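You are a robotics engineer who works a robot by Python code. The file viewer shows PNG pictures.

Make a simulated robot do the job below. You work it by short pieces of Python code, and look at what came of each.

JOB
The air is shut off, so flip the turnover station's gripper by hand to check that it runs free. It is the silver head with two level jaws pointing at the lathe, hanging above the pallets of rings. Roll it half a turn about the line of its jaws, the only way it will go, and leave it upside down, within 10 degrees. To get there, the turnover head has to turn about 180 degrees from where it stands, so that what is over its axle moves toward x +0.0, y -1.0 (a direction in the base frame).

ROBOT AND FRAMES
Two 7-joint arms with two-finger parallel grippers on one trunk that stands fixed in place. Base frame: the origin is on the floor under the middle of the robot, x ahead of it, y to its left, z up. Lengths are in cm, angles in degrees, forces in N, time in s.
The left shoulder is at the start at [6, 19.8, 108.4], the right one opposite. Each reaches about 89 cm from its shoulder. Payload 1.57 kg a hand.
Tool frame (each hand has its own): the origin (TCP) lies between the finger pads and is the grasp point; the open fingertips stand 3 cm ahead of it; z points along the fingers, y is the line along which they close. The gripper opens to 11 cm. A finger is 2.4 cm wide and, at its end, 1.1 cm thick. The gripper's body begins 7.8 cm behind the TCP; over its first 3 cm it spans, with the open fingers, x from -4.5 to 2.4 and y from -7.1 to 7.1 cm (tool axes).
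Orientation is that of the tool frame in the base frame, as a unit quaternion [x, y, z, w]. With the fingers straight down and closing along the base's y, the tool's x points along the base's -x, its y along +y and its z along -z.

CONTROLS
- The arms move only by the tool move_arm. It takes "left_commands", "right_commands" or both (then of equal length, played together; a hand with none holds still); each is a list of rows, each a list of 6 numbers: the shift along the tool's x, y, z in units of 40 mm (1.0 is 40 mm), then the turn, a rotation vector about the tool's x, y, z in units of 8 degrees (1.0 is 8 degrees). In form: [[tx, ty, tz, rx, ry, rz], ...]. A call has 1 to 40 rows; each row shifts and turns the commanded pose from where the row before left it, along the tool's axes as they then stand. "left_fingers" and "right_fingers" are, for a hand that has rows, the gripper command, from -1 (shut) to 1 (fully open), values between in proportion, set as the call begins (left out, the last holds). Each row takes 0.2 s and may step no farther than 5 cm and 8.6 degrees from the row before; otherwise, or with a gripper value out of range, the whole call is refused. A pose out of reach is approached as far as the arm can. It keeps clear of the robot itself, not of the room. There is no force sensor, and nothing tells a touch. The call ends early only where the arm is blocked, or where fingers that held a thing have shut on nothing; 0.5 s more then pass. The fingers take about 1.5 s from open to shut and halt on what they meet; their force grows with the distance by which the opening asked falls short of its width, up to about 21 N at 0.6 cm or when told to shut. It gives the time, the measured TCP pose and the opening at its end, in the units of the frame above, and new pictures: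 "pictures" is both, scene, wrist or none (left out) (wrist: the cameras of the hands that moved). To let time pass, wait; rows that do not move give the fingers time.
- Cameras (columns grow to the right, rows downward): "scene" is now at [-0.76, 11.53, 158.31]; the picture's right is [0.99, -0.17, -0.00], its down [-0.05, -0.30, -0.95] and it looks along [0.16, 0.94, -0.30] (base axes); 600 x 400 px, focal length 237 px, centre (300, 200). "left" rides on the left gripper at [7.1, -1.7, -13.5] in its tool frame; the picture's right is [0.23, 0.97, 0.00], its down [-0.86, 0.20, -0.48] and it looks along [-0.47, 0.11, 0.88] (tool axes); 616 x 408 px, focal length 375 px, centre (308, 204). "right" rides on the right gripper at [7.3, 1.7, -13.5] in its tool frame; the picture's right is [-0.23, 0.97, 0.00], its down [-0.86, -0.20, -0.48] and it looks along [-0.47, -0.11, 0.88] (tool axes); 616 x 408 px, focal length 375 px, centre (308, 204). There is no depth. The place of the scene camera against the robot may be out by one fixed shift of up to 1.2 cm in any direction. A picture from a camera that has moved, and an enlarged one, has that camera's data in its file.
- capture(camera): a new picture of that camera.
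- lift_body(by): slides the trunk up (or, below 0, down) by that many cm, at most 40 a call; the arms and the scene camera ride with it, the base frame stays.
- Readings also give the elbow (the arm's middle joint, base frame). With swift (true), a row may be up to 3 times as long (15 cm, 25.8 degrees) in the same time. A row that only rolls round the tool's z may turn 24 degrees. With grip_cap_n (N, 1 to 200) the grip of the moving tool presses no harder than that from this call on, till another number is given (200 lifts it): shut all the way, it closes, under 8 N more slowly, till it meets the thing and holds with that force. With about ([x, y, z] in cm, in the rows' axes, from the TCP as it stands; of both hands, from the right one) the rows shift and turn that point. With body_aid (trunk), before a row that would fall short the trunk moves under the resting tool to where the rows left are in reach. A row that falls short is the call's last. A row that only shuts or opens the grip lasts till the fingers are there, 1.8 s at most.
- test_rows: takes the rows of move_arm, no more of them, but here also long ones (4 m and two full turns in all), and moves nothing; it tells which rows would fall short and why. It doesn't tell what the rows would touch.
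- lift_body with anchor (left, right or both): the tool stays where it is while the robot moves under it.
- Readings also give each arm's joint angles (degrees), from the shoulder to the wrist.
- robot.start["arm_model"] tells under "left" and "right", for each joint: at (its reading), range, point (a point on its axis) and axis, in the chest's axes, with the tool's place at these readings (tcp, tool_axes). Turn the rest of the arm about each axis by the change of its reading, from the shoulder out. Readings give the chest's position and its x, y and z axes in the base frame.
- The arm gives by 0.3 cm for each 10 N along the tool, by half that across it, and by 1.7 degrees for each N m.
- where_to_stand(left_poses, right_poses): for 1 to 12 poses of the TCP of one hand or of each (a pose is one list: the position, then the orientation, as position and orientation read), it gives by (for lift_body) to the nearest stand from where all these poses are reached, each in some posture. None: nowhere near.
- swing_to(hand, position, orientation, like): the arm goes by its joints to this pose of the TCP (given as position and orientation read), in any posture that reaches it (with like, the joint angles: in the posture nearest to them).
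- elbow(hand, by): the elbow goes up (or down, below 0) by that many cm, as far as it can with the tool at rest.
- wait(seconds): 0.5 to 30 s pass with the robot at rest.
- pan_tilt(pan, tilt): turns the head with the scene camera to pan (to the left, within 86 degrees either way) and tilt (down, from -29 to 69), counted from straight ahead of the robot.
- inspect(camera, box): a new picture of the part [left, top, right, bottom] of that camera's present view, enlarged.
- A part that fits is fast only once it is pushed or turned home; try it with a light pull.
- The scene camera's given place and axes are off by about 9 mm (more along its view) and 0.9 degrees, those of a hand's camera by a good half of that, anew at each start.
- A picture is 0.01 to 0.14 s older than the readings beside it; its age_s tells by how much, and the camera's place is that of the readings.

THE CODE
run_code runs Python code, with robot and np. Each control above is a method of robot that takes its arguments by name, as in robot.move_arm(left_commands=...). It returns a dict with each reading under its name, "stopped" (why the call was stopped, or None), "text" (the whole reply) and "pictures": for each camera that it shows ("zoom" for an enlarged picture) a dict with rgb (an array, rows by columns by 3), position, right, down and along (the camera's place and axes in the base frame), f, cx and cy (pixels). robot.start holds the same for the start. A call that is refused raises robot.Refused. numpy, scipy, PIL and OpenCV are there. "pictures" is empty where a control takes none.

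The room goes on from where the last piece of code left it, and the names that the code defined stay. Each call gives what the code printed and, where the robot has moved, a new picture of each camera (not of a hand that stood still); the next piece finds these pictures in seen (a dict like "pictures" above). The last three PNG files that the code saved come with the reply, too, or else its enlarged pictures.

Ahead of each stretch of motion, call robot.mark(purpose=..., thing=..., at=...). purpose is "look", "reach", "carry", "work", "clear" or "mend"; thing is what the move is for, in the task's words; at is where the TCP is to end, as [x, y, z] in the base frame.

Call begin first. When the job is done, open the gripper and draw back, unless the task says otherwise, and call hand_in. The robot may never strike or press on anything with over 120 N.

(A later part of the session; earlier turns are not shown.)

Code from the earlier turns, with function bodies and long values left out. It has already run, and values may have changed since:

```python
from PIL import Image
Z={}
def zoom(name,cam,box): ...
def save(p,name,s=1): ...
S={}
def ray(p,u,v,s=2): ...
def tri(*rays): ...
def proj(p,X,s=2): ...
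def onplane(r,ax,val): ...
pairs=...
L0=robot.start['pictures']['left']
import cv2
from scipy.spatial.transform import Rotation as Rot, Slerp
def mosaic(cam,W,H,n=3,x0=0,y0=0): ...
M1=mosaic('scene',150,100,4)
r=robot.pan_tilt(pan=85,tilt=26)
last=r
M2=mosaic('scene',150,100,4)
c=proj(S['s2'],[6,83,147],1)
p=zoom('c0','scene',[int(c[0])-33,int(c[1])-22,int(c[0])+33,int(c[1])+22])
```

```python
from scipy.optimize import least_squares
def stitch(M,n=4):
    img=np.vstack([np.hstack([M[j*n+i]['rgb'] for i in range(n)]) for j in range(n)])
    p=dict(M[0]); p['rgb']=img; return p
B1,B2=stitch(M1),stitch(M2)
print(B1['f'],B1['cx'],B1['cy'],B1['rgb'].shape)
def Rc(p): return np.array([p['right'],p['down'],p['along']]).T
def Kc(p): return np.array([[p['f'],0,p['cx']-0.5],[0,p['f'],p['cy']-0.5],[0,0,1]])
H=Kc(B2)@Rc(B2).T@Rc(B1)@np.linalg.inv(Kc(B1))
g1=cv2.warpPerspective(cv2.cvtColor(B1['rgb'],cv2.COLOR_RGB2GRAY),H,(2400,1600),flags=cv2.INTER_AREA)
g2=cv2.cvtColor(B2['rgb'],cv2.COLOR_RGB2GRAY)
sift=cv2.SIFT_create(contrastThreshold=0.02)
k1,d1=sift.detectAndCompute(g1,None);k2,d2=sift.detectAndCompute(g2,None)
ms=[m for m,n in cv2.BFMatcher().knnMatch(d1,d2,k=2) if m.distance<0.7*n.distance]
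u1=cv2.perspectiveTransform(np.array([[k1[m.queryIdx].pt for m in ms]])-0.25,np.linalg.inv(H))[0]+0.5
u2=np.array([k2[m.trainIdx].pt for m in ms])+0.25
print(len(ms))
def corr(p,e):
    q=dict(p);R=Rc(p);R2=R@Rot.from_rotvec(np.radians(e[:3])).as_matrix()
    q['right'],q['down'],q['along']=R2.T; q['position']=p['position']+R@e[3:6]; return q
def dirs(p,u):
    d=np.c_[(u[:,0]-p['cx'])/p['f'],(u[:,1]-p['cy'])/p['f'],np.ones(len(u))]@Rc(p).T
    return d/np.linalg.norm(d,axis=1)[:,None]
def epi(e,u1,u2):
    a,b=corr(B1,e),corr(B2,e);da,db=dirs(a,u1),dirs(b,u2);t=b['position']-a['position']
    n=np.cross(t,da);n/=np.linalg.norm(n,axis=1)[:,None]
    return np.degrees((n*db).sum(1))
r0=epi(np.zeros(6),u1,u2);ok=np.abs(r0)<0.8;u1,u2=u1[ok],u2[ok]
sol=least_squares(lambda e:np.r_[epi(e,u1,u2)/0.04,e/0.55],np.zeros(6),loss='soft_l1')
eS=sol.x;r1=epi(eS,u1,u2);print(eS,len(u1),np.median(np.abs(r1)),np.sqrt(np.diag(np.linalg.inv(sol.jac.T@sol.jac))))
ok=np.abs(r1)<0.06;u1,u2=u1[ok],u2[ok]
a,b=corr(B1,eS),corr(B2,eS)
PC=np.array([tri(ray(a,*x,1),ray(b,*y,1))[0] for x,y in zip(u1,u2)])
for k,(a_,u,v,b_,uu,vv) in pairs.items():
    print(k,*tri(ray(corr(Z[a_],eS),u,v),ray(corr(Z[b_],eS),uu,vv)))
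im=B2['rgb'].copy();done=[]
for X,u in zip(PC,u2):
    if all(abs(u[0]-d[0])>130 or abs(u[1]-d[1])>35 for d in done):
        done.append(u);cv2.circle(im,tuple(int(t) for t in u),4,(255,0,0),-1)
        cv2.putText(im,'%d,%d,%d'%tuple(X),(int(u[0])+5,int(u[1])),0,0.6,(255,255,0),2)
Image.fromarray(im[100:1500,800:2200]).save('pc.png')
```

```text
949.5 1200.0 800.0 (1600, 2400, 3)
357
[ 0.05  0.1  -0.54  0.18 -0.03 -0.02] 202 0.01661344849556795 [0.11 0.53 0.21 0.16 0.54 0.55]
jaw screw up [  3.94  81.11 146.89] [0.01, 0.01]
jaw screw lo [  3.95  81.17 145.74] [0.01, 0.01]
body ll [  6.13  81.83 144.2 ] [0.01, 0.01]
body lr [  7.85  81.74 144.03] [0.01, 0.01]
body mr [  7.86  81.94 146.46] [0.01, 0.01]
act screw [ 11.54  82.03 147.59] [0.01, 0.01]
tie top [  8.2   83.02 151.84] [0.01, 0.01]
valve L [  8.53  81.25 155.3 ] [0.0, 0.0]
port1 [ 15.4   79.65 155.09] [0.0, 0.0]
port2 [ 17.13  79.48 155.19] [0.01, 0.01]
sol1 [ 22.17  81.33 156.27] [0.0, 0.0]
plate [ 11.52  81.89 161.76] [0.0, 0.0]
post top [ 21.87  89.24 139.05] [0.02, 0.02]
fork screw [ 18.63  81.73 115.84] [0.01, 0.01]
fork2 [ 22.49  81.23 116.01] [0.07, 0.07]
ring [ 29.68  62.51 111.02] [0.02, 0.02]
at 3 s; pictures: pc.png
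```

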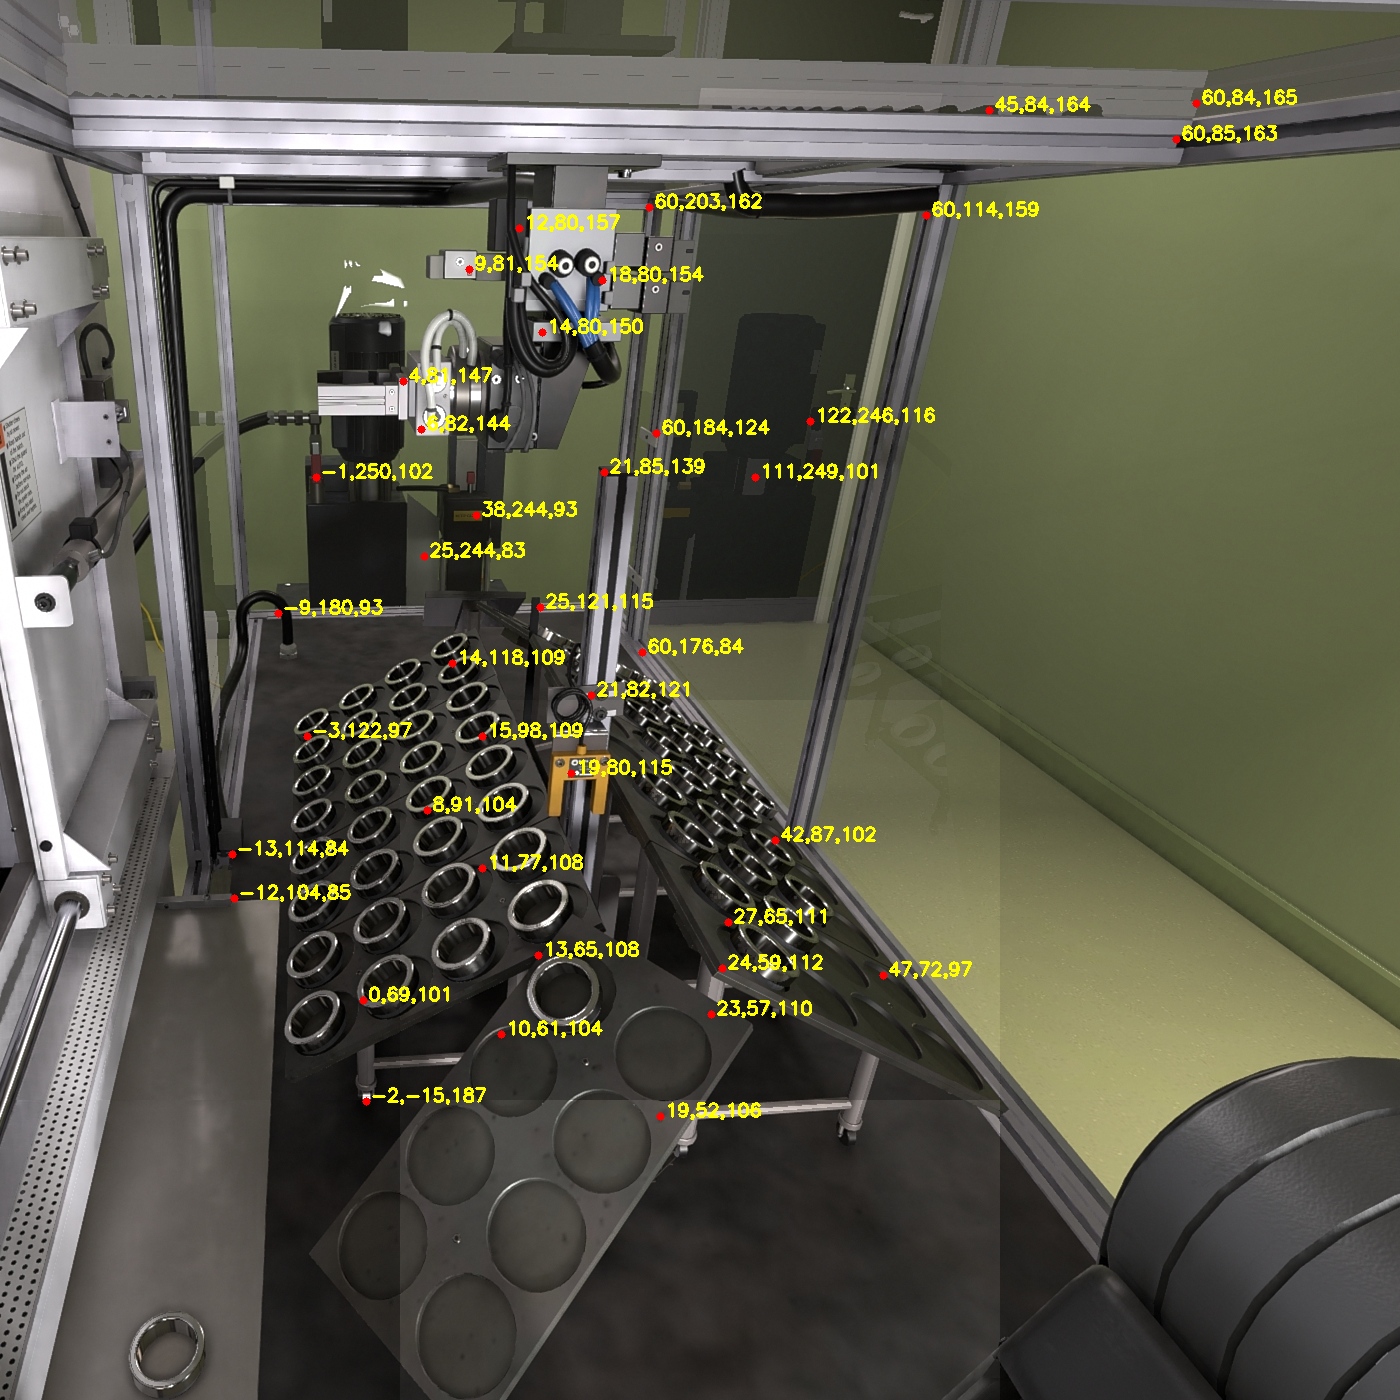

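```python
a0=corr(Z['a0'],eS);c0=corr(Z['c0'],eS);b0=corr(Z['b0'],eS)
print(tri(ray(a0,479,452),ray(b0,348,476),ray(c0,490,437)))
yo=81.2
T=onplane(ray(a0,118,431),1,yo);Bm=onplane(ray(a0,123,566),1,yo);print('tip top',T,'bottom',Bm,'root',onplane(ray(a0,444,424),1,yo))
for n,u,v in [('near inner tip',118,414),('V',250,421),('near inner root',378,409),('far inner tip',117,348),('far outer tip',119,342),('far outer root',368,337)]:
    print(n,onplane(ray(a0,u,v),2,T[2]))
Tb=onplane(ray(a0,598,313),1,81.85);print('body',Tb,onplane(ray(a0,555,248),2,Tb[2]),onplane(ray(a0,553,248),0,Tb[0]),onplane(ray(a0,604,651),1,81.85))
Tc=onplane(ray(a0,514,388),1,80.9);print('carrier',Tc,onplane(ray(a0,470,308),2,Tc[2]),onplane(ray(a0,470,308),0,Tc[0]))
# arm model
AM=robot.start['arm_model']['left']
def fk(q,chest=np.array([0.16,-0.13,108.37])):
    R=np.eye(3);t=np.zeros(3);pts=[]
    for i in range(7):
        p=np.array(AM['point'][i]);ax=np.array(AM['axis'][i])
        pts.append(R@p+t+chest)
        Ri=Rot.from_rotvec(ax/np.linalg.norm(ax)*np.radians(q[i]-AM['at'][i])).as_matrix()
        t=R@(p-Ri@p)+t;R=R@Ri
    return R@np.array(AM['tcp'])+t+chest,R@np.array(AM['tool_axes']).T,np.array(pts)
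lo,hi=np.array(AM['range']).T
def ik(P,R,q0):
    def f(q):
        p,r,_=fk(q);return np.r_[p-P,Rot.from_matrix(r@R.T).as_rotvec()*30,(q-q0)*0.002]
    s=least_squares(f,np.clip(q0,lo+.01,hi-.01),bounds=(lo,hi));return s.x,np.linalg.norm(s.fun[:6])
def Rtool(az,p):
    a,p=np.radians(az),np.radians(p)
    z=np.array([np.cos(a)*np.cos(p),np.sin(a)*np.cos(p),np.sin(p)]);y=np.array([-np.sin(a),np.cos(a),0])
    return np.c_[np.cross(y,z),y,z]
def rows(P0,R0,poses):
    out=[]
    for P,R in poses:
        out.append([float(x) for x in np.r_[R0.T@(P-P0)/4,np.degrees(Rot.from_matrix(R0.T@R).as_rotvec())/8]]);P0,R0=P,R
    return out
def pose(r): return np.array(r['left_position'],float),Rot.from_quat(r['left_orientation']).as_matrix()
P0,R0=pose(last)
l0,l1=Z['l0'],Z['l1']
for p,u,v,y in [(l1,510,168,5.5),(l1,362,497,5.5),(l0,727,222,-5.5),(l0,690,590,-5.5)]:
    o,d=ray(p,u,v);print(onplane((R0.T@(o-P0),R0.T@d),1,y),onplane((R0.T@(o-P0),R0.T@d),2,3))
print(last.keys())
```

```text
(array([  3.94,  81.18, 146.87]), [0.01, 0.02, 0.01])
tip top [ -1.26  81.2  147.27] bottom [ -1.28  81.2  145.29] root [  3.44  81.2  147.28]
near inner tip [ -1.27  82.79 147.27]
V [  0.65  81.9  147.27]
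near inner root [  2.56  82.82 147.27]
far inner tip [ -1.3   89.65 147.27]
far outer tip [ -1.27  90.33 147.27]
far outer root [  2.77  90.46 147.27]
body [  5.78  81.85 148.78] [  5.81  89.67 148.78] [  5.78  89.8  148.76] [  5.79  81.85 143.71]
carrier [  4.45  80.9  147.84] [  4.4   89.58 147.84] [  4.45  90.5  147.71]
[1.83 5.5  0.98] [1.09 6.49 3.  ]
[-0.24  5.5   0.99] [-1.25  6.48  3.  ]
[-0.1  -5.5   6.53] [ 1.17 -4.81  3.  ]
[-2.92 -5.5   6.67] [-1.1  -4.79  3.  ]
dict_keys(['stopped', 'text', 'time_s', 'left_position', 'left_orientation', 'left_opening', 'left_joint angles', 'left_elbow', 'right_position', 'right_orientation', 'right_opening', 'right_joint angles', 'right_elbow', 'trunk travel left (down, up)', 'chest position', 'chest axes', 'head pan, tilt', 'pictures'])
at 3 s; pictures: none, as the robot has not moved
```

```python
SH=np.array([5.95,19.72,108.4]);LW=24.3
AX=np.array([0.3,85.8,146.28]);RO,RI,HH=4.6,3.4,1.0
def reach_path(Pe,pe,n=22):
    W0=P0-LW*R0[:,2];We=Pe-LW*Rtool(90,pe)[:,2]
    d0,de=W0-SH,We-SH;r0,re=np.hypot(*d0[:2]),np.hypot(*de[:2]);a0_,ae=np.arctan2(d0[1],d0[0]),np.arctan2(de[1],de[0])
    out=[]
    v=np.minimum(1,np.minimum(np.arange(n)+.7,np.arange(n)[::-1]+.7)/3.5);ss=np.cumsum(v)/v.sum()
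    for s in ss:
        rr=r0+(re-r0)*(1-(1-s)**1.6);a=a0_+(ae-a0_)*s
        W=SH+np.array([rr*np.cos(a),rr*np.sin(a),d0[2]+(de[2]-d0[2])*s])
        R=Rtool(90*s,-90+(pe+90)*s**1.15)
        out.append((W+LW*R[:,2],R))
    return out
Rp=Rtool(90,25)
edge=AX+np.array([0,-RO,HH])
tip0=edge-1.2*Rp[:,0]+1.5*Rp[:,2]
tip_pre=tip0-1.2*Rp[:,0]-8*Rp[:,2]
Ppre=tip_pre-3*Rp[:,2];print(tip0,tip_pre,Ppre)
path=reach_path(Ppre,25,30)
q=np.array(last['left_joint angles'],float)
for P,R in path:
    q,e=ik(P,R,q);pts=fk(q)[2];print(P+3*R[:,2],'W',pts[5],'E',pts[3],q.round(0),round(e,2))
rw=rows(P0,R0,path);print(np.max(np.linalg.norm(np.array(rw)[:,:3],axis=1))*4,np.max(np.linalg.norm(np.array(rw)[:,3:],axis=1))*8)
print(robot.test_rows(left_commands=rw)['text'])
arc=[]
for th in range(0,181,30):
    R=Rtool(90,25+25*th/180);Rx=Rot.from_euler('x',th,degrees=True).as_matrix()
    tip=AX+Rx@np.array([0,-4,1.7]);arc.append((tip-3*R[:,2],R))
    q,e=ik(*arc[-1],q);pts=fk(q)[2];print(th,tip,'W',pts[5],'E',pts[3],q.round(0),round(e,2))
t=robot.test_rows(left_commands=rows(P0,R0,path+arc));print(t)
```

```text
[  0.3   82.05 149.  ] [  0.3   74.29 146.71] [  0.3   71.58 145.44]
[ 54.96  20.44 105.52] W [ 54.76  20.43 132.82] E [ 21.22  22.5  135.25] [-29.  27. -29.  78.  -8.  79.   5.] 0.0
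[ 54.99  21.99 105.57] W [ 54.18  21.96 132.86] E [ 20.62  23.17 135.51] [-29.  25. -30.  79.  -8.  78.   5.] 0.0
[ 55.08  24.46 105.7 ] W [ 53.18  24.3  132.93] E [ 19.61  24.19 135.88] [-28.  22. -31.  82.  -9.  75.   6.] 0.0
[ 55.18  27.7  105.94] W [ 51.73  27.2  133.02] E [ 18.24  25.44 136.29] [-27.  19. -33.  84. -11.  71.   7.] 0.0
[ 55.17  30.97 106.29] W [ 50.14  29.93 133.1 ] E [ 16.79  26.62 136.62] [-27.  16. -34.  87. -13.  67.   8.] 0.0
[ 55.03  34.27 106.77] W [ 48.41  32.5  133.19] E [ 15.26  27.74 136.87] [-26.  12. -36.  89. -15.  63.   9.] 0.0
[ 54.73  37.59 107.37] W [ 46.56  34.9  133.28] E [ 13.64  28.81 137.03] [-26.   9. -38.  92. -18.  60.  11.] 0.0
[ 54.24  40.93 108.11] W [ 44.62  37.13 133.37] E [ 11.93  29.84 137.1 ] [-25.   5. -39.  94. -21.  56.  13.] 0.0
[ 53.54  44.27 108.98] W [ 42.58  39.18 133.46] E [ 10.14  30.83 137.05] [-24.   2. -40.  96. -26.  53.  15.] 0.0
[ 52.62  47.59 109.99] W [ 40.47  41.05 133.55] E [  8.26  31.74 136.89] [-23.  -2. -41.  98. -31.  49.  19.] 0.0
[ 51.47  50.87 111.15] W [ 38.29  42.75 133.63] E [  6.34  32.51 136.65] [-22.  -6. -40. 100. -36.  46.  22.] 0.0
[ 50.08  54.08 112.44] W [ 36.07  44.28 133.72] E [  4.41  33.07 136.35] [-20. -10. -40. 101. -42.  44.  26.] 0.0
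[ 48.44  57.2  113.87] W [ 33.81  45.64 133.81] E [  2.51  33.37 136.04] [-17. -13. -38. 103. -48.  41.  30.] 0.0
[ 46.54  60.19 115.43] W [ 31.53  46.83 133.9 ] E [  0.69  33.38 135.74] [-13. -16. -37. 104. -53.  39.  35.] 0.0
[ 44.4   63.04 117.11] W [ 29.23  47.87 133.99] E [ -1.02  33.11 135.49] [-10. -19. -35. 106. -59.  36.  39.] 0.0
[ 42.01  65.71 118.92] W [ 26.92  48.75 134.07] E [ -2.61  32.57 135.29] [ -6. -22. -34. 107. -66.  34.  44.] 0.0
[ 39.39  68.16 120.83] W [ 24.62  49.47 134.16] E [ -4.06  31.82 135.14] [ -2. -25. -32. 108. -72.  31.  49.] 0.0
[ 36.55  70.38 122.85] W [ 22.33  50.06 134.25] E [ -5.37  30.9  135.02] [  3. -27. -31. 109. -79.  29.  55.] 0.0
[ 33.51  72.33 124.96] W [ 20.06  50.51 134.34] E [ -6.61  29.93 134.86] [  6. -29. -31. 110. -88.  27.  62.] 0.0
[ 30.29  73.99 127.14] W [ 17.82  50.83 134.43] E [ -7.95  29.12 134.48] [  8. -32. -31. 111. -97.  26.  70.] 0.0
[ 26.92  75.34 129.39] W [ 15.61  51.02 134.52] E [ -9.53  28.6  133.77] [   8.  -35.  -32.  112. -107.   27.   77.] 0.0
[ 23.43  76.34 131.69] W [ 13.43  51.11 134.61] E [-11.26  28.26 132.75] [   8.  -39.  -33.  113. -117.   29.   83.] 0.0
[ 19.85  77.   134.03] W [ 11.29  51.09 134.7 ] E [-12.98  27.93 131.56] [   7.  -43.  -33.  114. -125.   32.   87.] 0.0
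[ 16.21  77.3  136.39] W [  9.2   50.97 134.78] E [-14.6   27.54 130.28] [   6.  -47.  -34.  114. -132.   35.   90.] 0.0
[ 12.56  77.23 138.75] W [  7.14  50.76 134.87] E [-16.08  27.08 128.95] [   6.  -51.  -34.  115. -139.   37.   91.] 0.0
[  8.93  76.8  141.1 ] W [  5.12  50.48 134.96] E [-17.42  26.54 127.61] [   5.  -54.  -34.  115. -145.   39.   93.] 0.0
[  5.35  76.02 143.42] W [  3.14  50.13 135.05] E [-18.63  25.96 126.26] [   5.  -58.  -34.  115. -151.   41.   94.] 0.0
[  2.65  75.18 145.18] W [  1.63  49.83 135.12] E [-19.46  25.49 125.22] [   5.  -60.  -33.  115. -156.   42.   94.] 0.0
[  0.98  74.57 146.26] W [  0.68  49.63 135.16] E [-19.95  25.19 124.56] [   5.  -62.  -33.  116. -159.   43.   95.] 0.0
[  0.3   74.29 146.71] W [  0.29  49.55 135.18] E [-20.14  25.08 124.29] [   5.  -63.  -33.  115. -160.   43.   95.] 0.0
4.068995951991019 5.897379859266203
every row is in reach
0 [  0.3   81.8  147.98] W [  0.29  57.05 136.45] E [-18.06  31.72 123.93] [  -8.  -58.  -41.  100. -164.   39.   91.] 0.0
30 [  0.3   81.49 145.75] W [ -0.86  57.16 133.52] E [-15.41  42.16 107.09] [ -42.  -84.  -24.  103. -164.   46.   42.] 1.44
60 [  0.3   82.33 143.67] W [ -2.13  58.31 132.06] E [-16.98  40.59 107.55] [ -38.  -84.  -28.  102. -164.   39.   47.] 3.79
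90 [  0.3   84.1  142.28] W [ -3.35  61.02 131.2 ] E [-16.4   41.19 107.29] [ -39.  -84.  -29.   97. -164.   32.   45.] 5.97
120 [  0.3   86.33 141.97] W [ -4.42  65.78 130.33] E [-13.42  43.85 106.39] [ -47.  -84.  -27.   86. -164.   21.   36.] 7.28
150 [  0.3   88.41 142.81] W [ -2.66  73.71 127.55] E [ -4.18  48.82 104.89] [ -69.  -84.  -14.   66. -164.    2.   10.] 6.61
180 [  0.3   89.8  144.58] W [  0.31  72.25 123.67] E [-10.12  46.05 105.23] [-54. -84. -37.  76. -67. -25. -66.] 0.01
{'stopped': None, 'text': 'left hand would fall short: row 32, 33, 34, 35, 36, 37 (row 32: joint 5 at its end (1 is at the shoulder); short by 2.0 cm and 3.0 degrees; another posture of the arm reaches the last pose; with body_aid the robot looks for a place from which the rows are in reach)', 'left hand would fall short': 'row 32, 33, 34, 35, 36, 37 (row 32: joint 5 at its end (1 is at the shoulder); short by 2.0 cm and 3.0 degrees; another posture of the arm reaches the last pose; with body_aid the robot looks for a place from which the rows are in reach)', 'pictures': {}}
at 3 s; pictures: scene
```

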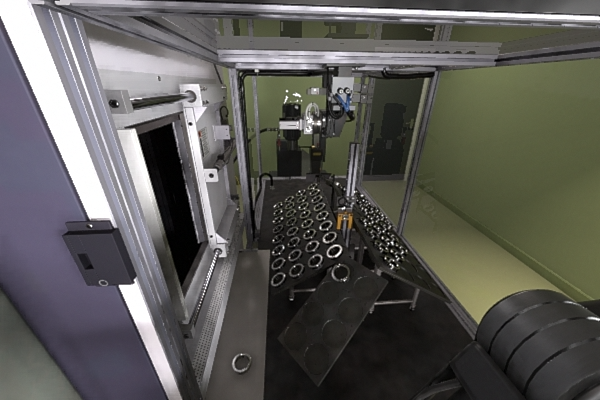

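```python
qs=np.array(last['left_joint angles'],float)
def ik_e(P,R,q0,ex):
    def f(q):
        p,r,pts=fk(q);return np.r_[p-P,Rot.from_matrix(r@R.T).as_rotvec()*30,(pts[3][0]-ex)*0.3,(q-q0)*0.0005]
    s=least_squares(f,np.clip(q0,lo+.01,hi-.01),bounds=(lo,hi));return s.x,np.linalg.norm(s.fun[:6])
cands={}
for ex in (6,10,14,18):
    qe,e=ik_e(Ppre,Rp,np.array([90,-20,0,112,0,-30,0.]),ex)
    qe2,e2=ik_e(Ppre,Rp,np.array([-40,20,-130,112,0,-30,0.]),ex)
    for nm,qq,ee in (('A',qe,e),('B',qe2,e2)):
        print(nm,ex,qq.round(0),round(ee,2),'E',fk(qq)[2][3]);cands[nm,ex]=qq
        q=qq
        for s in np.linspace(0,1,6): q,_=ik(Ppre+8*s*Rp[:,2],Rp,q)
        for th in range(0,181,10):
            R=Rtool(90,25+25*th/180);Rx=Rot.from_euler('x',th,degrees=True).as_matrix()
            tip=AX+Rx@np.array([0,-4,1.7]);q,e_=ik(tip-3*R[:,2],R,q)
            if th%90==0: print('     ',th,q.round(0),round(e_,2),'E',fk(q)[2][3])
```

```text
A 6 [ 92. -32.  -8. 115. -15. -39.  15.] 0.0 E [  6.    16.6  139.26]
      0 [ 92. -19.  -7. 100. -13. -37.  15.] 0.0 E [  5.64  23.9  139.13]
      90 [ 92.  -5.  -7. 101.  -6. -64.  10.] 0.0 E [  5.44  31.21 137.2 ]
      180 [ 92.  14.  -7.  76.  -2. -71.   9.] 0.0 E [  5.11  39.94 131.9 ]
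B 6 [ -14.   36. -147.  113.  -17.  -56.   59.] 2.68 E [ 21.7   26.91 134.13]
      0 [  14.   44. -136.  100.  -17.  -51.   82.] 0.0 E [ 24.14  34.56 128.66]
      90 [  27.   50. -117.  101.   15.  -60.   65.] 0.0 E [ 24.61  39.2  123.69]
      180 [  47.   52. -103.   76.   37.  -58.   50.] 0.0 E [ 19.64  44.87 120.29]
A 10 [108. -32.   1. 115. -18. -41.  26.] 0.0 E [ 10.    17.52 139.07]
      0 [108. -19.   4. 100. -15. -38.  23.] 0.0 E [  8.2   24.4  138.98]
      90 [108.  -5.   8. 101.  -5. -64.  11.] 0.0 E [  6.1   31.31 137.16]
      180 [105.  14.  10.  76.  -5. -71.   6.] 0.0 E [  3.64  39.76 131.95]
B 10 [ -12.   38. -147.  113.  -18.  -56.   63.] 2.22 E [ 22.59  27.15 133.49]
      0 [  14.   44. -136.  100.  -17.  -51.   82.] 0.0 E [ 24.14  34.56 128.66]
      90 [  27.   50. -117.  101.   15.  -60.   65.] 0.0 E [ 24.61  39.2  123.69]
      180 [  47.   52. -103.   76.   37.  -58.   50.] 0.0 E [ 19.64  44.87 120.29]
A 14 [124. -33.  10. 115. -21. -44.  37.] 0.0 E [ 14.    18.94 138.34]
      0 [126. -20.  16. 100. -17. -40.  31.] 0.0 E [ 10.87  25.14 138.54]
      90 [125.  -5.  24. 101.  -5. -65.  13.] 0.0 E [  6.86  31.44 137.1 ]
      180 [119.  15.  27.  76.  -8. -70.   2.] 0.0 E [  1.98  39.61 131.85]
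B 14 [ -10.   40. -147.  114.  -19.  -56.   66.] 1.74 E [ 23.55  27.52 132.72]
      0 [  14.   44. -136.  100.  -17.  -51.   82.] 0.0 E [ 24.14  34.57 128.65]
      90 [  27.   50. -117.  101.   15.  -60.   65.] 0.0 E [ 24.61  39.2  123.68]
      180 [  47.   52. -103.   76.   37.  -58.   50.] 0.0 E [ 19.64  44.87 120.28]
A 18 [129. -34.  12. 116. -21. -45.  41.] 0.16 E [ 15.37  19.35 137.95]
      0 [129. -20.  18. 100. -17. -40.  33.] 0.0 E [ 11.42  25.32 138.41]
      90 [128.  -5.  26. 101.  -5. -65.  13.] 0.0 E [  6.99  31.46 137.09]
      180 [121.  16.  30.  76.  -8. -70.   2.] 0.0 E [  1.71  39.59 131.82]
B 18 [  -7.   42. -147.  114.  -20.  -57.   70.] 1.25 E [ 24.57  28.06 131.76]
      0 [  14.   44. -136.  100.  -17.  -51.   82.] 0.0 E [ 24.14  34.57 128.65]
      90 [  27.   50. -117.  101.   15.  -60.   65.] 0.0 E [ 24.61  39.21 123.68]
      180 [  47.   52. -103.   76.   37.  -58.   51.] 0.0 E [ 19.64  44.88 120.28]
at 3 s; pictures: none, as the robot has not moved
```

```python
def show_swing(qe):
    Pe=fk(qe)[0]
    for s in np.linspace(0,1,11):
        q=qs+(qe-qs)*s;p,R,pts=fk(q)
        d=(Pe-P0)/np.linalg.norm(Pe-P0)
        hand=np.array([p+R@np.array(c) for c in [(0,6.6,3),(0,-6.6,3),(-4.5,9,-8),(-4.5,-9,-8),(2.4,9,-8),(2.4,-9,-8),(9,-1.7,-14),(-6,0,-24),(0,6,-24),(0,-6,-24)]])
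        print(round(s,1),'TCP',p,'W',pts[5],'E',pts[3],'dev',np.linalg.norm(np.cross(p-P0,d)).round(1),'post',np.min(np.linalg.norm(hand[:,:2]-[62,37],axis=1)).round(1))
show_swing(cands['A',6])
print(robot.swing_to.__doc__)
```

```text
0.0 TCP [ 54.69  19.76 108.81] W [ 54.61  19.75 133.11] E [ 21.09  22.35 135.34] dev 0.3 post 8.7
0.1 TCP [ 56.99  29.6  107.72] W [ 52.85  30.27 131.65] E [ 19.55  26.71 135.38] dev 9.0 post 4.6
0.2 TCP [ 57.04  40.23 107.55] W [ 48.88  39.57 130.43] E [ 16.95  30.06 135.49] dev 17.5 post 3.1
0.3 TCP [ 54.55  51.05 108.47] W [ 43.16  47.22 129.59] E [ 13.67  32.14 135.75] dev 24.4 post 8.5
0.4 TCP [ 49.48  61.27 110.62] W [ 36.25  52.94 129.23] E [ 10.14  32.82 136.2 ] dev 29.1 post 18.1
0.5 TCP [ 42.08  69.98 114.08] W [ 28.76  56.6  129.37] E [  6.86  32.1  136.82] dev 31.1 post 28.2
0.6 TCP [ 32.97  76.35 118.83] W [ 21.26  58.22 130.  ] E [  4.24  30.14 137.56] dev 29.9 post 37.8
0.7 TCP [ 23.09  79.75 124.73] W [ 14.29  57.99 131.03] E [  2.66  27.22 138.31] dev 25.6 post 46.1
0.8 TCP [ 13.61  79.89 131.48] W [  8.29  56.2  132.34] E [  2.38  23.69 138.95] dev 18.6 post 51.2
0.9 TCP [  5.68  76.96 138.58] W [  3.57  53.24 133.78] E [  3.5   20.01 139.32] dev 9.7 post 54.8
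1.0 TCP [  0.3   71.58 145.44] W [  0.3   49.55 135.17] E [  6.    16.6  139.26] dev 0.0 post 57.2
None
at 3 s; pictures: none, as the robot has not moved
```

```python
def ease(n,k=2.5):
    v=np.minimum(1,np.minimum(np.arange(n)+.7,np.arange(n)[::-1]+.7)/k);return np.cumsum(v)/v.sum()
def line(Pa,Ra,Pb,Rb,n,k=2.5):
    sl=Slerp([0,1],Rot.from_matrix([Ra,Rb]))
    return [(Pa+(Pb-Pa)*s,sl(min(s,1)).as_matrix()) for s in ease(n,k)]
HP=[(0,6.6,3),(0,-6.6,3),(-4.5,9,-8),(-4.5,-9,-8),(2.4,9,-8),(2.4,-9,-8),(9,-1.7,-14),(-6,0,-24),(0,6,-24),(0,-6,-24)]
def postd(p,R): return np.min(np.linalg.norm(np.array([p+R@np.array(c) for c in HP])[:,:2]-[62,37],axis=1)).round(1)
qe=cands['A',6]
for Pv,az,pv in [((38,44,122),40,-40),((34,48,126),45,-30)]:
    Pv=np.array(Pv,float);Rv=Rtool(az,pv);q=qs.copy()
    seg=line(P0,R0,Pv,Rv,14)
    for i,(P,R) in enumerate(seg):
        q,e=ik(P,R,q);pts=fk(q)[2]
        if i%3==1: print(P,'W',pts[5],'E',pts[3],q.round(0),round(e,2),postd(P,R))
    d=(Ppre-Pv)/np.linalg.norm(Ppre-Pv)
    for s in np.linspace(0,1,6):
        p,R,pts=fk(q+(qe-q)*s);print('  sw',p,'W',pts[5],'E',pts[3],np.linalg.norm(np.cross(p-Pv,d)).round(1),postd(p,R))
    print(robot.test_rows(left_commands=rows(P0,R0,seg))['text'])
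```

```text
[ 53.58  21.75 109.59] W [ 52.    21.11 133.83] E [ 18.52  23.75 136.46] [-32.  21. -30.  84. -12.  76.   9.] 0.0 8.0
[ 49.31  27.84 112.98] W [ 43.01  24.72 136.24] E [  9.71  29.67 137.53] [-38.   1. -31. 101. -31.  69.  26.] 0.0 12.6
[ 45.05  33.93 116.38] W [ 34.8   27.73 137.53] E [  1.87  34.51 135.35] [-35. -17. -24. 113. -49.  68.  41.] 0.0 15.5
[ 40.79  40.02 119.78] W [ 27.69  30.38 137.83] E [ -5.    36.29 132.22] [-29. -31. -18. 121. -62.  68.  52.] 0.0 16.0
[ 38.  44. 122.] W [ 23.74  32.04 137.62] E [ -8.84  36.2  130.11] [-25. -39. -16. 125. -70.  66.  56.] 0.0 18.3
  sw [ 38.  44. 122.] W [ 23.74  32.04 137.62] E [ -8.84  36.2  130.11] 0.0 18.3
  sw [ 37.58  50.   121.51] W [ 22.33  38.14 136.26] E [-10.19  30.07 132.78] 5.1 20.5
  sw [ 34.53  58.17 123.75] W [ 18.84  43.51 135.13] E [ -8.76  24.19 135.34] 10.0 27.9
  sw [ 27.01  66.95 128.68] W [ 13.61  47.51 134.46] E [ -5.    19.58 137.42] 12.7 36.6
  sw [ 14.67  72.69 136.12] W [  7.19  49.64 134.43] E [  0.26  16.95 138.76] 10.0 48.2
  sw [  0.3   71.58 145.44] W [  0.3   49.55 135.17] E [  6.    16.6  139.26] 0.0 57.2
every row is in reach
[ 53.25  22.07 109.91] W [ 51.39  21.21 134.12] E [ 17.91  24.05 136.68] [-33.  19. -30.  85. -13.  75.  10.] 0.0 8.1
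[ 47.98  29.17 114.31] W [ 40.64  25.03 137.11] E [  7.52  31.19 137.17] [-38.  -5. -29. 104. -36.  69.  30.] 0.0 14.6
[ 42.71  36.27 118.72] W [ 31.11  28.2  138.49] E [ -1.41  35.72 133.93] [-33. -24. -20. 116. -56.  70.  45.] 0.0 15.9
[ 37.44  43.36 123.12] W [ 23.23  31.13 138.58] E [ -8.88  36.46 129.89] [-27. -40. -14. 124. -70.  70.  53.] 0.0 18.9
[ 34.  48. 126.] W [ 19.12  33.12 138.15] E [-12.68  35.74 127.33] [-22. -48. -13. 127. -79.  67.  58.] 0.0 23.0
  sw [ 34.  48. 126.] W [ 19.12  33.12 138.15] E [-12.68  35.74 127.33] 0.0 23.0
  sw [ 33.92  52.03 125.1 ] W [ 18.59  37.65 137.29] E [-13.26  28.6  131.07] 3.7 24.7
  sw [ 31.82  58.29 126.62] W [ 16.44  42.18 136.34] E [-10.71  22.31 134.44] 7.7 30.1
  sw [ 25.76  65.93 130.69] W [ 12.54  46.12 135.5 ] E [ -5.85  17.93 137.03] 10.4 37.2
  sw [ 14.64  71.78 137.14] W [  7.01  48.8  135.03] E [  0.14  16.02 138.64] 8.8 47.8
  sw [  0.3   71.58 145.44] W [  0.3   49.55 135.17] E [  6.    16.6  139.26] 0.0 57.2
every row is in reach
at 3 s; pictures: scene
```

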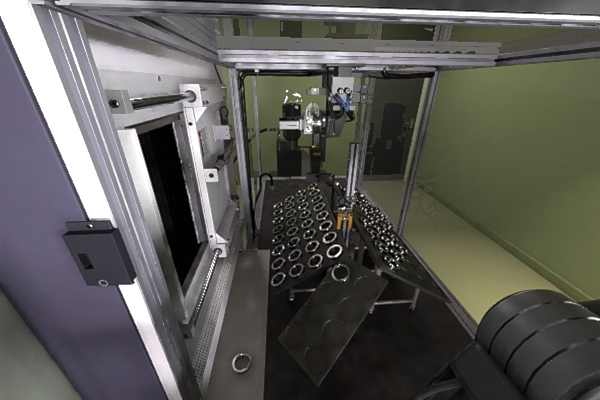

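```python
def fkJ(q):
    R=np.eye(3);t=np.zeros(3);pts=[];axs=[]
    for i in range(7):
        p=np.array(AM['point'][i]);ax=np.array(AM['axis'][i]);pts.append(R@p+t);axs.append(R@ax)
        Ri=cv2.Rodrigues(ax/np.linalg.norm(ax)*np.radians(q[i]-AM['at'][i]))[0];t=R@(p-Ri@p)+t;R=R@Ri
    P=R@np.array(AM['tcp'])+t;pts=np.array(pts);axs=np.array(axs);c=np.array([0.16,-0.13,108.37])
    return P+c,R@np.array(AM['tool_axes']).T,pts+c,np.vstack([np.cross(axs,P-pts).T,axs.T*30])
def ikf(P,R,q):
    q=q.copy()
    for _ in range(3):
        p,r,_,J=fkJ(q);e=np.r_[P-p,cv2.Rodrigues(R@r.T)[0][:,0]*30];q+=np.degrees(J.T@np.linalg.solve(J@J.T+0.01*np.eye(6),e))
    return q
def palletd(X):
    return np.linalg.norm(np.maximum(0,np.c_[50-X[:,1],X[:,2]-113]),axis=1).min()
res=[]
import itertools
for x,y,z,az,pv in itertools.product((36,41,46),(42,48,54),(120,126),(35,55,75),(-70,-55,-40)):
    Pv=np.array([x,y,z],float);Rv=Rtool(az,pv);q=qs.copy();Q=[]
    for P,R in line(P0,R0,Pv,Rv,8,1): q=ikf(P,R,q);Q.append(q)
    Q+= [q+(qe-q)*s for s in np.linspace(0,1,9)]
    Q=np.array(Q);F=[fkJ(k) for k in Q];d=(Ppre-Pv)/np.linalg.norm(Ppre-Pv)
    dev=max(np.linalg.norm(np.cross(f[0]-Pv,d)) for f in F[8:]);ex=min(f[2][3][0] for f in F)
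    po=min(postd(f[0],f[1]) for f in F);pa=min(palletd(f[0]+np.array(HP)@f[1].T) for f in F)
    lim=min((Q-lo).min(),(hi-Q).min());tr=np.linalg.norm(np.diff(np.vstack([qs,Q]),axis=0),axis=1).sum()
    if dev<18.5 and ex>-4 and po>7.5 and pa>7 and lim>0: res.append((round(tr),x,y,z,az,pv,round(dev,1),round(ex,1),po,round(pa,1)))
for r_ in sorted(res)[:15]: print([float(v) for v in r_])
```

```text
at 3 s; pictures: none, as the robot has not moved
```

```python
def evalvia(v,qe):
    Pv=np.array(v[:3],float);Rv=Rtool(v[3],v[4])@Rot.from_euler('z',v[5],degrees=True).as_matrix();q=qs.copy();Q=[]
    for P,R in line(P0,R0,Pv,Rv,8,1): q=ikf(P,R,q);Q.append(q)
    Q+= [q+(qe-q)*s for s in np.linspace(0,1,9)]
    Q=np.array(Q);F=[fkJ(k) for k in Q];d=(Ppre-Pv)/np.linalg.norm(Ppre-Pv)
    dev=max(np.linalg.norm(np.cross(f[0]-Pv,d)) for f in F[8:]);ex=min(f[2][3][0] for f in F)
    po=min(np.min(np.linalg.norm((f[0]+np.array(HP)@f[1].T)[:,:2]-[62,37],axis=1)) for f in F[1:]);pa=min(palletd(f[0]+np.array(HP)@f[1].T) for f in F)
    lim=min((Q-lo).min(),(hi-Q).min());tr=np.linalg.norm(np.diff(np.vstack([qs,Q]),axis=0),axis=1).sum()
    return dict(tr=tr,dev=dev,ex=ex,po=po,pa=pa,lim=lim),Q,F
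from scipy.optimize import minimize
def cost(v):
    m=evalvia(v,qe)[0]
    return m['tr']*0.1+max(0,m['dev']-18)**2*3+max(0,0-m['ex'])**2*.3+max(0,8.5-m['po'])**2*2+max(0,8-m['pa'])**2*2+max(0,1-m['lim'])**2*3+0.001*v[5]**2
s=minimize(cost,[44,46,120,50,-50,0],method='Nelder-Mead',options=dict(maxfev=500,initial_simplex=np.vstack([[44,46,120,50,-50,0],np.array([44,46,120,50,-50,0])+np.diag([4,4,4,15,10,15])])))
m,Q,F=evalvia(s.x,qe);print(s.x,m)
for q,f in zip(Q,F): print(f[0],'W',f[2][5],'E',f[2][3],q.round(0))
```

```text
[ 43.63  54.53 132.41  33.8  -56.1  -15.66] {'tr': np.float64(246.41739957467757), 'dev': np.float64(16.03009275505376), 'ex': np.float64(-1.0379597011709552), 'po': np.float64(8.081154707371365), 'pa': np.float64(7.8877203653456), 'lim': np.float64(1.354272668784759)}
[ 53.87  23.09 110.76] W [ 52.54  22.81 135.02] E [ 18.89  23.97 136.26] [-31.  21. -31.  81. -10.  79.   8.]
[ 52.34  27.78 113.99] W [ 49.1   26.93 138.06] E [ 15.42  26.32 137.18] [-32.  13. -34.  83. -15.  78.  12.]
[ 50.81  32.47 117.23] W [ 45.76  30.84 140.94] E [ 12.33  28.48 137.46] [-33.   6. -36.  84. -20.  78.  16.]
[ 49.28  37.17 120.46] W [ 42.55  34.55 143.66] E [  9.74  30.3  137.3 ] [-34.   1. -37.  83. -25.  78.  19.]
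[ 47.76  41.86 123.69] W [ 39.51  38.1  146.24] E [  7.77  31.65 136.97] [-33.  -4. -38.  80. -29.  79.  22.]
[ 46.23  46.55 126.92] W [ 36.67  41.49 148.68] E [  6.52  32.45 136.67] [-32.  -6. -39.  76. -31.  80.  23.]
[ 44.7   51.25 130.15] W [ 34.05  44.76 151.01] E [  6.1   32.76 136.54] [-31.  -7. -41.  70. -32.  80.  24.]
[ 43.63  54.53 132.41] W [ 32.37  46.99 152.58] E [  6.4   32.7  136.56] [-29.  -6. -43.  64. -31.  79.  23.]
[ 43.63  54.53 132.41] W [ 32.37  46.99 152.58] E [  6.4   32.7  136.56] [-29.  -6. -43.  64. -31.  79.  23.]
[ 41.78  61.87 130.85] W [ 29.11  51.72 148.93] E [  4.14  32.89 136.42] [-14. -10. -39.  71. -29.  64.  22.]
[ 37.92  68.46 130.4 ] W [ 24.71  55.08 145.79] E [  1.89  32.07 136.56] [  1. -13. -34.  77. -27.  50.  21.]
[ 32.38  73.8  131.1 ] W [ 19.72  56.94 143.18] E [  0.06  30.3  136.95] [ 16. -16. -30.  84. -25.  35.  20.]
[ 25.64  77.44 132.88] W [ 14.68  57.36 141.08] E [ -1.01  27.76 137.53] [ 32. -19. -25.  90. -23.  20.  19.]
[ 18.35  79.04 135.54] W [ 10.01  56.54 139.38] E [ -1.04  24.73 138.2 ] [ 47. -23. -21.  96. -21.   5.  18.]
[ 11.23  78.48 138.79] W [  5.99  54.76 137.93] E [  0.14  21.59 138.81] [ 62. -26. -17. 103. -19. -10.  17.]
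[  5.01  75.86 142.23] W [  2.75  52.34 136.57] E [  2.53  18.75 139.21] [ 77. -29. -12. 109. -17. -24.  16.]
[  0.3   71.58 145.44] W [  0.3   49.55 135.17] E [  6.    16.6  139.26] [ 92. -32.  -8. 115. -15. -39.  15.]
at 3 s; pictures: none, as the robot has not moved
```

```python
def evalq(qv):
    Q=[qs+(qv-qs)*s for s in np.linspace(0,1,9)];Pv,Rv,_,_=fkJ(qv);q=qv.copy()
    for P,R in line(Pv,Rv,Ppre,Rp,10,1): q=ikf(P,R,q);Q.append(q)
    Q=np.array(Q);F=[fkJ(k) for k in Q];d=(Pv-P0)/np.linalg.norm(Pv-P0)
    dev=max(np.linalg.norm(np.cross(f[0]-P0,d)) for f in F[:9]);ex=min(f[2][3][0] for f in F)
    po=min(np.min(np.linalg.norm((f[0]+np.array(HP)@f[1].T)[:,:2]-[62,37],axis=1)) for f in F[1:]);pa=min(palletd(f[0]+np.array(HP)@f[1].T) for f in F)
    lim=min((Q[1:]-lo).min(),(hi-Q[1:]).min());tr=np.linalg.norm(np.diff(Q,axis=0),axis=1).sum()
    ln=np.linalg.norm(np.diff([f[0] for f in F],axis=0),axis=1).sum()
    return dict(tr=tr,ln=ln,dev=dev,ex=ex,po=po,pa=pa,lim=lim,ee=F[-1][2][3][0],ey=min(f[2][3][1] for f in F),wz=max(f[2][5][2] for f in F)),Q,F
def cost(v):
    m=evalq(v)[0]
    return m['tr']*0.05+m['ln']*.3+max(0,m['dev']-12)**2*3+max(0,2-m['ex'])**2*.3+max(0,9.5-m['po'])**2*2+max(0,12-m['pa'])**2*2+max(0,2-m['lim'])**2*3+(m['ee']-8)**2*.3+max(0,m['wz']-143)**2+max(0,16-m['ey'])**2
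s=minimize(cost,np.array([80,-5,-50,105,0,50,0.]),method='BFGS',options=dict(maxiter=40,eps=1e-3))
qv=s.x;m,Q,F=evalq(qv);print(qv,{k:round(float(v),1) for k,v in m.items()})
for q,f in zip(Q,F): print(f[0],'W',f[2][5],'E',f[2][3],q.round(0),postd(f[0],f[1]))
```

```text
[ 56.11 -16.46 -25.62  99.82  15.65  46.19  20.25] {'tr': 225.2, 'ln': 105.7, 'dev': 12.2, 'ex': 0.1, 'po': 6.0, 'pa': 0.0, 'lim': 5.3, 'ee': 7.0, 'ey': 13.4, 'wz': 137.4}
[ 54.69  19.76 108.81] W [ 54.61  19.75 133.11] E [ 21.09  22.35 135.34] [-30.  26. -28.  78.  -8.  80.   5.] 8.7
[ 54.38  27.98 107.93] W [ 53.03  30.09 132.1 ] E [ 19.71  26.36 135.39] [-19.  21. -28.  81.  -5.  76.   7.] 6.0
[ 52.66  36.2  107.34] W [ 49.34  39.47 131.19] E [ 17.42  29.58 135.47] [ -8.  16. -28.  83.  -2.  71.   9.] 6.0
[ 49.5   44.17 107.11] W [ 43.87  47.47 130.52] E [ 14.49  31.8  135.66] [  2.  10. -27.  86.   1.  67.  11.] 7.1
[ 44.92  51.62 107.31] W [ 37.04  53.77 130.19] E [ 11.24  32.89 135.97] [ 13.   5. -27.  89.   4.  63.  13.] 15.4
[ 39.02  58.28 108.01] W [ 29.32  58.16 130.29] E [  8.    32.82 136.44] [ 24.  -0. -27.  92.   7.  59.  15.] 24.9
[ 31.95  63.82 109.27] W [ 21.24  60.56 130.84] E [  5.1   31.64 137.02] [ 35.  -6. -26.  94.  10.  55.  17.] 34.1
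[ 23.97  67.99 111.15] W [ 13.3   60.98 131.83] E [  2.84  29.49 137.67] [ 45. -11. -26.  97.  13.  50.  18.] 43.0
[ 15.4   70.53 113.67] W [  5.96  59.6  133.21] E [  1.47  26.6  138.31] [ 56. -16. -26. 100.  16.  46.  20.] 50.6
[ 14.28  70.6  116.04] W [  6.03  57.33 134.64] E [  0.62  24.31 138.61] [ 58. -21. -22. 103.   9.  41.  23.] 50.6
[ 12.67  70.72 119.42] W [  6.09  54.35 136.13] E [  0.11  21.3  138.82] [ 63. -26. -16. 106.   2.  34.  25.] 50.9
[ 11.06  70.83 122.8 ] W [  6.06  51.77 137.01] E [  0.28  18.63 138.87] [ 67. -31. -12. 110.  -4.  27.  26.] 51.4
[  9.46  70.94 126.18] W [  5.89  49.68 137.39] E [  0.95  16.38 138.83] [ 72. -34.  -9. 113.  -8.  19.  27.] 51.8
[  7.85  71.05 129.55] W [  5.53  48.15 137.35] E [  2.    14.67 138.75] [ 77. -37.  -7. 115. -12.  10.  27.] 52.1
[  6.24  71.16 132.93] W [  4.94  47.24 137.  ] E [  3.34  13.63 138.7 ] [ 82. -38.  -5. 117. -14.   1.  26.] 52.3
[  4.64  71.27 136.31] W [  4.09  46.98 136.48] E [  4.81  13.37 138.74] [ 87. -39.  -4. 118. -16. -10.  25.] 53.0
[  3.03  71.39 139.69] W [  2.95  47.38 135.9 ] E [  6.07  13.97 138.88] [ 92. -37.  -4. 119. -16. -21.  23.] 54.1
[  1.42  71.5  143.07] W [  1.5   48.44 135.4 ] E [  6.82  15.38 139.1 ] [ 95. -35.  -5. 117. -16. -32.  20.] 55.7
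[  0.3   71.58 145.44] W [  0.3   49.55 135.17] E [  6.97  16.78 139.26] [ 96. -32.  -6. 115. -16. -40.  18.] 57.2
at 3 s; pictures: none, as the robot has not moved
```

```python
def palletd(X):
    D=np.c_[48-X[:,1],X[:,2]-113]
    return (np.linalg.norm(np.maximum(0,D),axis=1)+np.minimum(D.max(1),0)).min()
def cost(v):
    m=evalq(v)[0]
    return m['tr']*0.05+m['ln']*.3+max(0,m['dev']-12)**2*3+max(0,1-m['ex'])**2*.3+max(0,8.5-m['po'])**2*2+max(0,10-m['pa'])**2*2+max(0,2-m['lim'])**2*3+(m['ee']-8)**2*.3+max(0,m['wz']-144)**2+max(0,15-m['ey'])**2*.5
best=[]
for x0 in ([50,-20,-20,110,0,40,0.],[40,-15,-30,115,0,30,10.]):
    s=minimize(cost,np.array(x0),method='Nelder-Mead',options=dict(maxfev=900,initial_simplex=np.vstack([x0,np.array(x0)+np.eye(7)*12])));best.append((s.fun,s.x));print(s.fun,s.x)
qv=min(best,key=lambda b:b[0])[1];m,Q,F=evalq(qv);print(qv,{k:round(float(v),1) for k,v in m.items()})
for q,f in zip(Q,F): print(f[0],'W',f[2][5],'E',f[2][3],q.round(0),postd(f[0],f[1]))
```

```text
100.93055497453096 [ 30.56 -30.1    5.39 113.47  32.36  31.78  34.81]
103.95042881490386 [ 41.19 -26.56  16.81 102.86  14.18  42.28  35.48]
[ 30.56 -30.1    5.39 113.47  32.36  31.78  34.81] {'tr': 260.3, 'ln': 90.0, 'dev': 2.8, 'ex': -6.4, 'po': 6.6, 'pa': 9.1, 'lim': 7.1, 'ee': 4.9, 'ey': 7.1, 'wz': 145.3}
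[ 54.69  19.76 108.81] W [ 54.61  19.75 133.11] E [ 21.09  22.35 135.34] [-30.  26. -28.  78.  -8.  80.   5.] 8.7
[ 54.92  21.8  109.79] W [ 52.37  25.74 133.63] E [ 18.76  25.84 135.97] [-22.  19. -24.  82.  -3.  74.   9.] 6.6
[ 55.03  24.04 111.72] W [ 49.29  30.85 134.33] E [ 15.74  28.54 136.47] [-15.  12. -20.  87.   2.  68.  13.] 7.5
[ 54.88  26.55 114.37] W [ 45.55  34.96 135.17] E [ 12.22  30.3  136.87] [ -7.   5. -16.  91.   7.  62.  16.] 10.3
[ 54.33  29.29 117.5 ] W [ 41.37  37.98 136.13] E [  8.43  31.   137.18] [  0.  -2. -12.  96.  12.  56.  20.] 8.5
[ 53.3   32.13 120.87] W [ 37.    39.86 137.13] E [  4.6   30.6  137.41] [  8.  -9.  -7. 100.  17.  50.  24.] 7.5
[ 51.78  34.88 124.23] W [ 32.67  40.61 138.11] E [  1.01  29.12 137.54] [ 15. -16.  -3. 105.  22.  44.  27.] 6.6
[ 49.82  37.38 127.38] W [ 28.65  40.29 138.95] E [ -2.12  26.64 137.53] [ 23. -23.   1. 109.  27.  38.  31.] 6.6
[ 47.56  39.51 130.14] W [ 25.15  39.02 139.54] E [ -4.56  23.29 137.36] [ 31. -30.   5. 113.  32.  32.  35.] 9.4
[ 44.04  41.9  131.28] W [ 22.34  38.25 141.61] E [ -5.67  20.08 137.15] [ 37. -35.   8. 113.  25.  34.  38.] 13.2
[ 39.01  45.31 132.91] W [ 18.86  37.15 143.77] E [ -6.38  16.01 136.62] [ 45. -42.  10. 113.  16.  37.  38.] 18.8
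[ 33.98  48.72 134.54] W [ 15.93  36.26 144.99] E [ -6.38  12.67 135.98] [ 51. -47.  10. 113.   9.  37.  36.] 24.6
[ 28.95  52.13 136.16] W [ 13.44  35.81 145.28] E [ -5.91  10.06 135.39] [ 56. -51.   8. 114.   3.  34.  33.] 30.5
[ 23.93  55.55 137.79] W [ 11.24  36.01 144.73] E [ -5.05   8.17 135.  ] [ 60. -54.   5. 116.  -3.  27.  29.] 35.3
[ 18.9   58.96 139.42] W [  9.2   37.04 143.43] E [ -3.76   7.1  135.02] [ 65. -55.   2. 118.  -8.  18.  25.] 39.4
[ 13.87  62.37 141.05] W [  7.14  39.02 141.57] E [ -1.86   7.1  135.64] [ 70. -53.  -2. 120. -13.   5.  21.] 44.1
[  8.85  65.78 142.67] W [  4.91  42.04 139.31] E [  0.81   8.68 136.93] [ 77. -49.  -6. 121. -16. -10.  18.] 49.3
[  3.82  69.19 144.3 ] W [  2.35  46.1  136.87] E [  3.66  12.47 138.47] [ 84. -40.  -8. 119. -16. -27.  15.] 54.4
[  0.3   71.58 145.44] W [  0.3   49.55 135.17] E [  4.87  16.42 139.22] [ 88. -33. -10. 115. -14. -39.  12.] 57.2
at 3 s; pictures: none, as the robot has not moved
```

```python
def boxd(X,a,b):
    D=np.maximum(np.array(a)-X,X-np.array(b));return (np.linalg.norm(np.maximum(0,D),axis=1)+np.minimum(D.max(1),0)).min()
HP2=np.array(HP+[(0,0,3),(0,7,-3),(0,-7,-3),(-4.5,0,-8)])
def eval2(qv,n=9):
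    Q=np.array([qs+(qv-qs)*s for s in np.linspace(0,1,n)]+[qv+(qe-qv)*s for s in np.linspace(0,1,n)]);F=[fkJ(k) for k in Q];Pv=F[n][0]
    d=(Pv-P0)/np.linalg.norm(Pv-P0);d2=(Ppre-Pv)/np.linalg.norm(Ppre-Pv)
    dev=max([np.linalg.norm(np.cross(f[0]-P0,d)) for f in F[:n]]+[np.linalg.norm(np.cross(f[0]-Pv,d2)) for f in F[n:]])
    X=np.vstack([f[0]+HP2@f[1].T for f in F[1:]])
    return dict(tr=np.linalg.norm(np.diff(Q,axis=0),axis=1).sum(),ln=np.linalg.norm(np.diff([f[0] for f in F],axis=0),axis=1).sum(),dev=dev,
      ex=min(f[2][3][0] for f in F),po=np.linalg.norm(X[:,:2]-[62,37],axis=1).min(),pa=palletd(X),sp=boxd(X,(18,80,90),(26,92,140)),hd=boxd(X,(5,77,142),(25,92,162)),
      ey=min(f[2][3][1] for f in F),wz=max(f[2][5][2] for f in F),sink=P0[2]-min(f[0][2] for f in F)),Q,F
def cost(v):
    m=eval2(v)[0]
    return m['tr']*0.08+m['ln']*.3+max(0,m['dev']-16)**2*3+max(0,-1-m['ex'])**2*.3+max(0,9.3-m['po'])**2*4+max(0,9-m['pa'])**2*2+max(0,8-m['sp'])**2+max(0,m['wz']-145)**2+max(0,16-m['ey'])**2*.5+max(0,v[5]-78)**2
x0=[5,-12,-30,100,-10,55,10.]
s=minimize(cost,np.array(x0),method='Nelder-Mead',options=dict(maxfev=1500,initial_simplex=np.vstack([x0,np.array(x0)+np.eye(7)*10])))
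qv=s.x;m,Q,F=eval2(qv);print(qv,{k:round(float(v),1) for k,v in m.items()})
for q,f in zip(Q,F): print(f[0],'W',f[2][5],'E',f[2][3],q.round(0),postd(f[0],f[1]),'tips',(f[0]+HP2[:2]@f[1].T).round(0).tolist())
s1c=corr(S['s1'],eS)
for u,v in [(720,300),(742,300),(700,490),(722,490)]: print(onplane(ray(s1c,u,v),0,60.5))
```

```text
[-13.21 -34.59 -24.95  97.26  -1.94  78.08 108.14] {'tr': 308.0, 'ln': 98.3, 'dev': 16.2, 'ex': -8.7, 'po': 8.3, 'pa': 8.7, 'sp': 4.6, 'hd': 0.2, 'ey': 16.6, 'wz': 145.4, 'sink': -0.3}
[ 54.69  19.76 108.81] W [ 54.61  19.75 133.11] E [ 21.09  22.35 135.34] [-30.  26. -28.  78.  -8.  80.   5.] 8.7 tips [[55.0, 26.0, 106.0], [55.0, 13.0, 106.0]]
[ 53.39  22.59 112.01] W [ 51.8   24.44 136.18] E [ 18.12  25.1  136.41] [-28.  19. -28.  80.  -7.  80.  18.] 8.3 tips [[52.0, 29.0, 108.0], [55.0, 16.0, 110.0]]
[ 51.7  25.4 115. ] W [ 48.43  28.9  138.83] E [ 14.81  27.57 137.06] [-26.  11. -28.  83.  -6.  79.  31.] 9.8 tips [[49.0, 30.0, 111.0], [56.0, 20.0, 113.0]]
[ 49.64  28.11 117.78] W [ 44.54  33.05 141.02] E [ 11.22  29.68 137.29] [-24.   4. -27.  85.  -6.  79.  44.] 10.6 tips [[46.0, 32.0, 113.0], [55.0, 23.0, 117.0]]
[ 47.23  30.67 120.33] W [ 40.2   36.82 142.77] E [  7.43  31.39 137.09] [-22.  -4. -27.  88.  -5.  79.  57.] 8.3 tips [[42.0, 32.0, 115.0], [54.0, 27.0, 120.0]]
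[ 44.5   33.04 122.65] W [ 35.48  40.13 144.07] E [  3.51  32.66 136.48] [-19. -12. -26.  90.  -4.  79.  70.] 11.5 tips [[40.0, 33.0, 117.0], [52.0, 32.0, 123.0]]
[ 41.5   35.17 124.71] W [ 30.47  42.94 144.93] E [ -0.45  33.46 135.46] [-17. -19. -26.  92.  -3.  79.  82.] 13.4 tips [[37.0, 33.0, 119.0], [49.0, 35.0, 125.0]]
[ 38.26  37.02 126.53] W [ 25.25  45.2  145.35] E [ -4.36  33.77 134.05] [-15. -27. -25.  95.  -3.  78.  95.] 16.9 tips [[34.0, 33.0, 122.0], [45.0, 39.0, 127.0]]
[ 34.84  38.56 128.1 ] W [ 19.91  46.89 145.36] E [ -8.15  33.61 132.28] [-13. -35. -25.  97.  -2.  78. 108.] 21.3 tips [[32.0, 33.0, 124.0], [41.0, 42.0, 128.0]]
[ 34.84  38.56 128.1 ] W [ 19.91  46.89 145.36] E [ -8.15  33.61 132.28] [-13. -35. -25.  97.  -2.  78. 108.] 21.3 tips [[32.0, 33.0, 124.0], [41.0, 42.0, 128.0]]
[ 36.1   46.43 127.89] W [ 17.99  48.07 144.01] E [ -8.72  30.39 133.56] [  0. -34. -23. 100.  -4.  63.  96.] 24.4 tips [[35.0, 42.0, 122.0], [42.0, 51.0, 129.0]]
[ 34.71  54.78 128.32] W [ 15.94  49.05 142.66] E [ -8.46  27.17 134.84] [ 13. -34. -21. 102.  -5.  49.  85.] 31.3 tips [[34.0, 52.0, 122.0], [40.0, 59.0, 131.0]]
[ 30.84  62.51 129.58] W [ 13.75  49.83 141.31] E [ -7.4   24.13 136.05] [ 26. -34. -18. 104.  -7.  34.  73.] 36.8 tips [[31.0, 62.0, 122.0], [35.0, 66.0, 134.0]]
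[ 25.09  68.68 131.72] W [ 11.38  50.39 139.98] E [ -5.62  21.45 137.13] [ 40. -34. -16. 106.  -8.  19.  62.] 40.7 tips [[24.0, 70.0, 125.0], [29.0, 72.0, 137.0]]
[ 18.29  72.73 134.66] W [  8.85  50.7  138.67] E [ -3.23  19.25 138.02] [ 53. -33. -14. 109. -10.   5.  50.] 45.9 tips [[16.0, 76.0, 129.0], [23.0, 75.0, 140.0]]
[ 11.37  74.42 138.16] W [  6.13  50.7  137.42] E [ -0.39  17.67 138.69] [ 66. -33. -12. 111. -12. -10.  38.] 52.0 tips [[7.0, 79.0, 134.0], [17.0, 76.0, 142.0]]
[  5.18  73.9  141.89] W [  3.27  50.34 136.25] E [  2.75  16.77 139.11] [ 79. -33. -10. 113. -13. -25.  27.] 54.6 tips [[-1.0, 78.0, 140.0], [12.0, 76.0, 145.0]]
[  0.3   71.58 145.44] W [  0.3   49.55 135.17] E [  6.    16.6  139.26] [ 92. -32.  -8. 115. -15. -39.  15.] 57.2 tips [[-6.0, 74.0, 147.0], [7.0, 74.0, 147.0]]
[ 60.5   36.61 152.43]
[ 60.5   33.72 152.64]
[ 60.5   37.26 125.92]
[ 60.5   33.94 127.15]
at 3 s; pictures: none, as the robot has not moved
```

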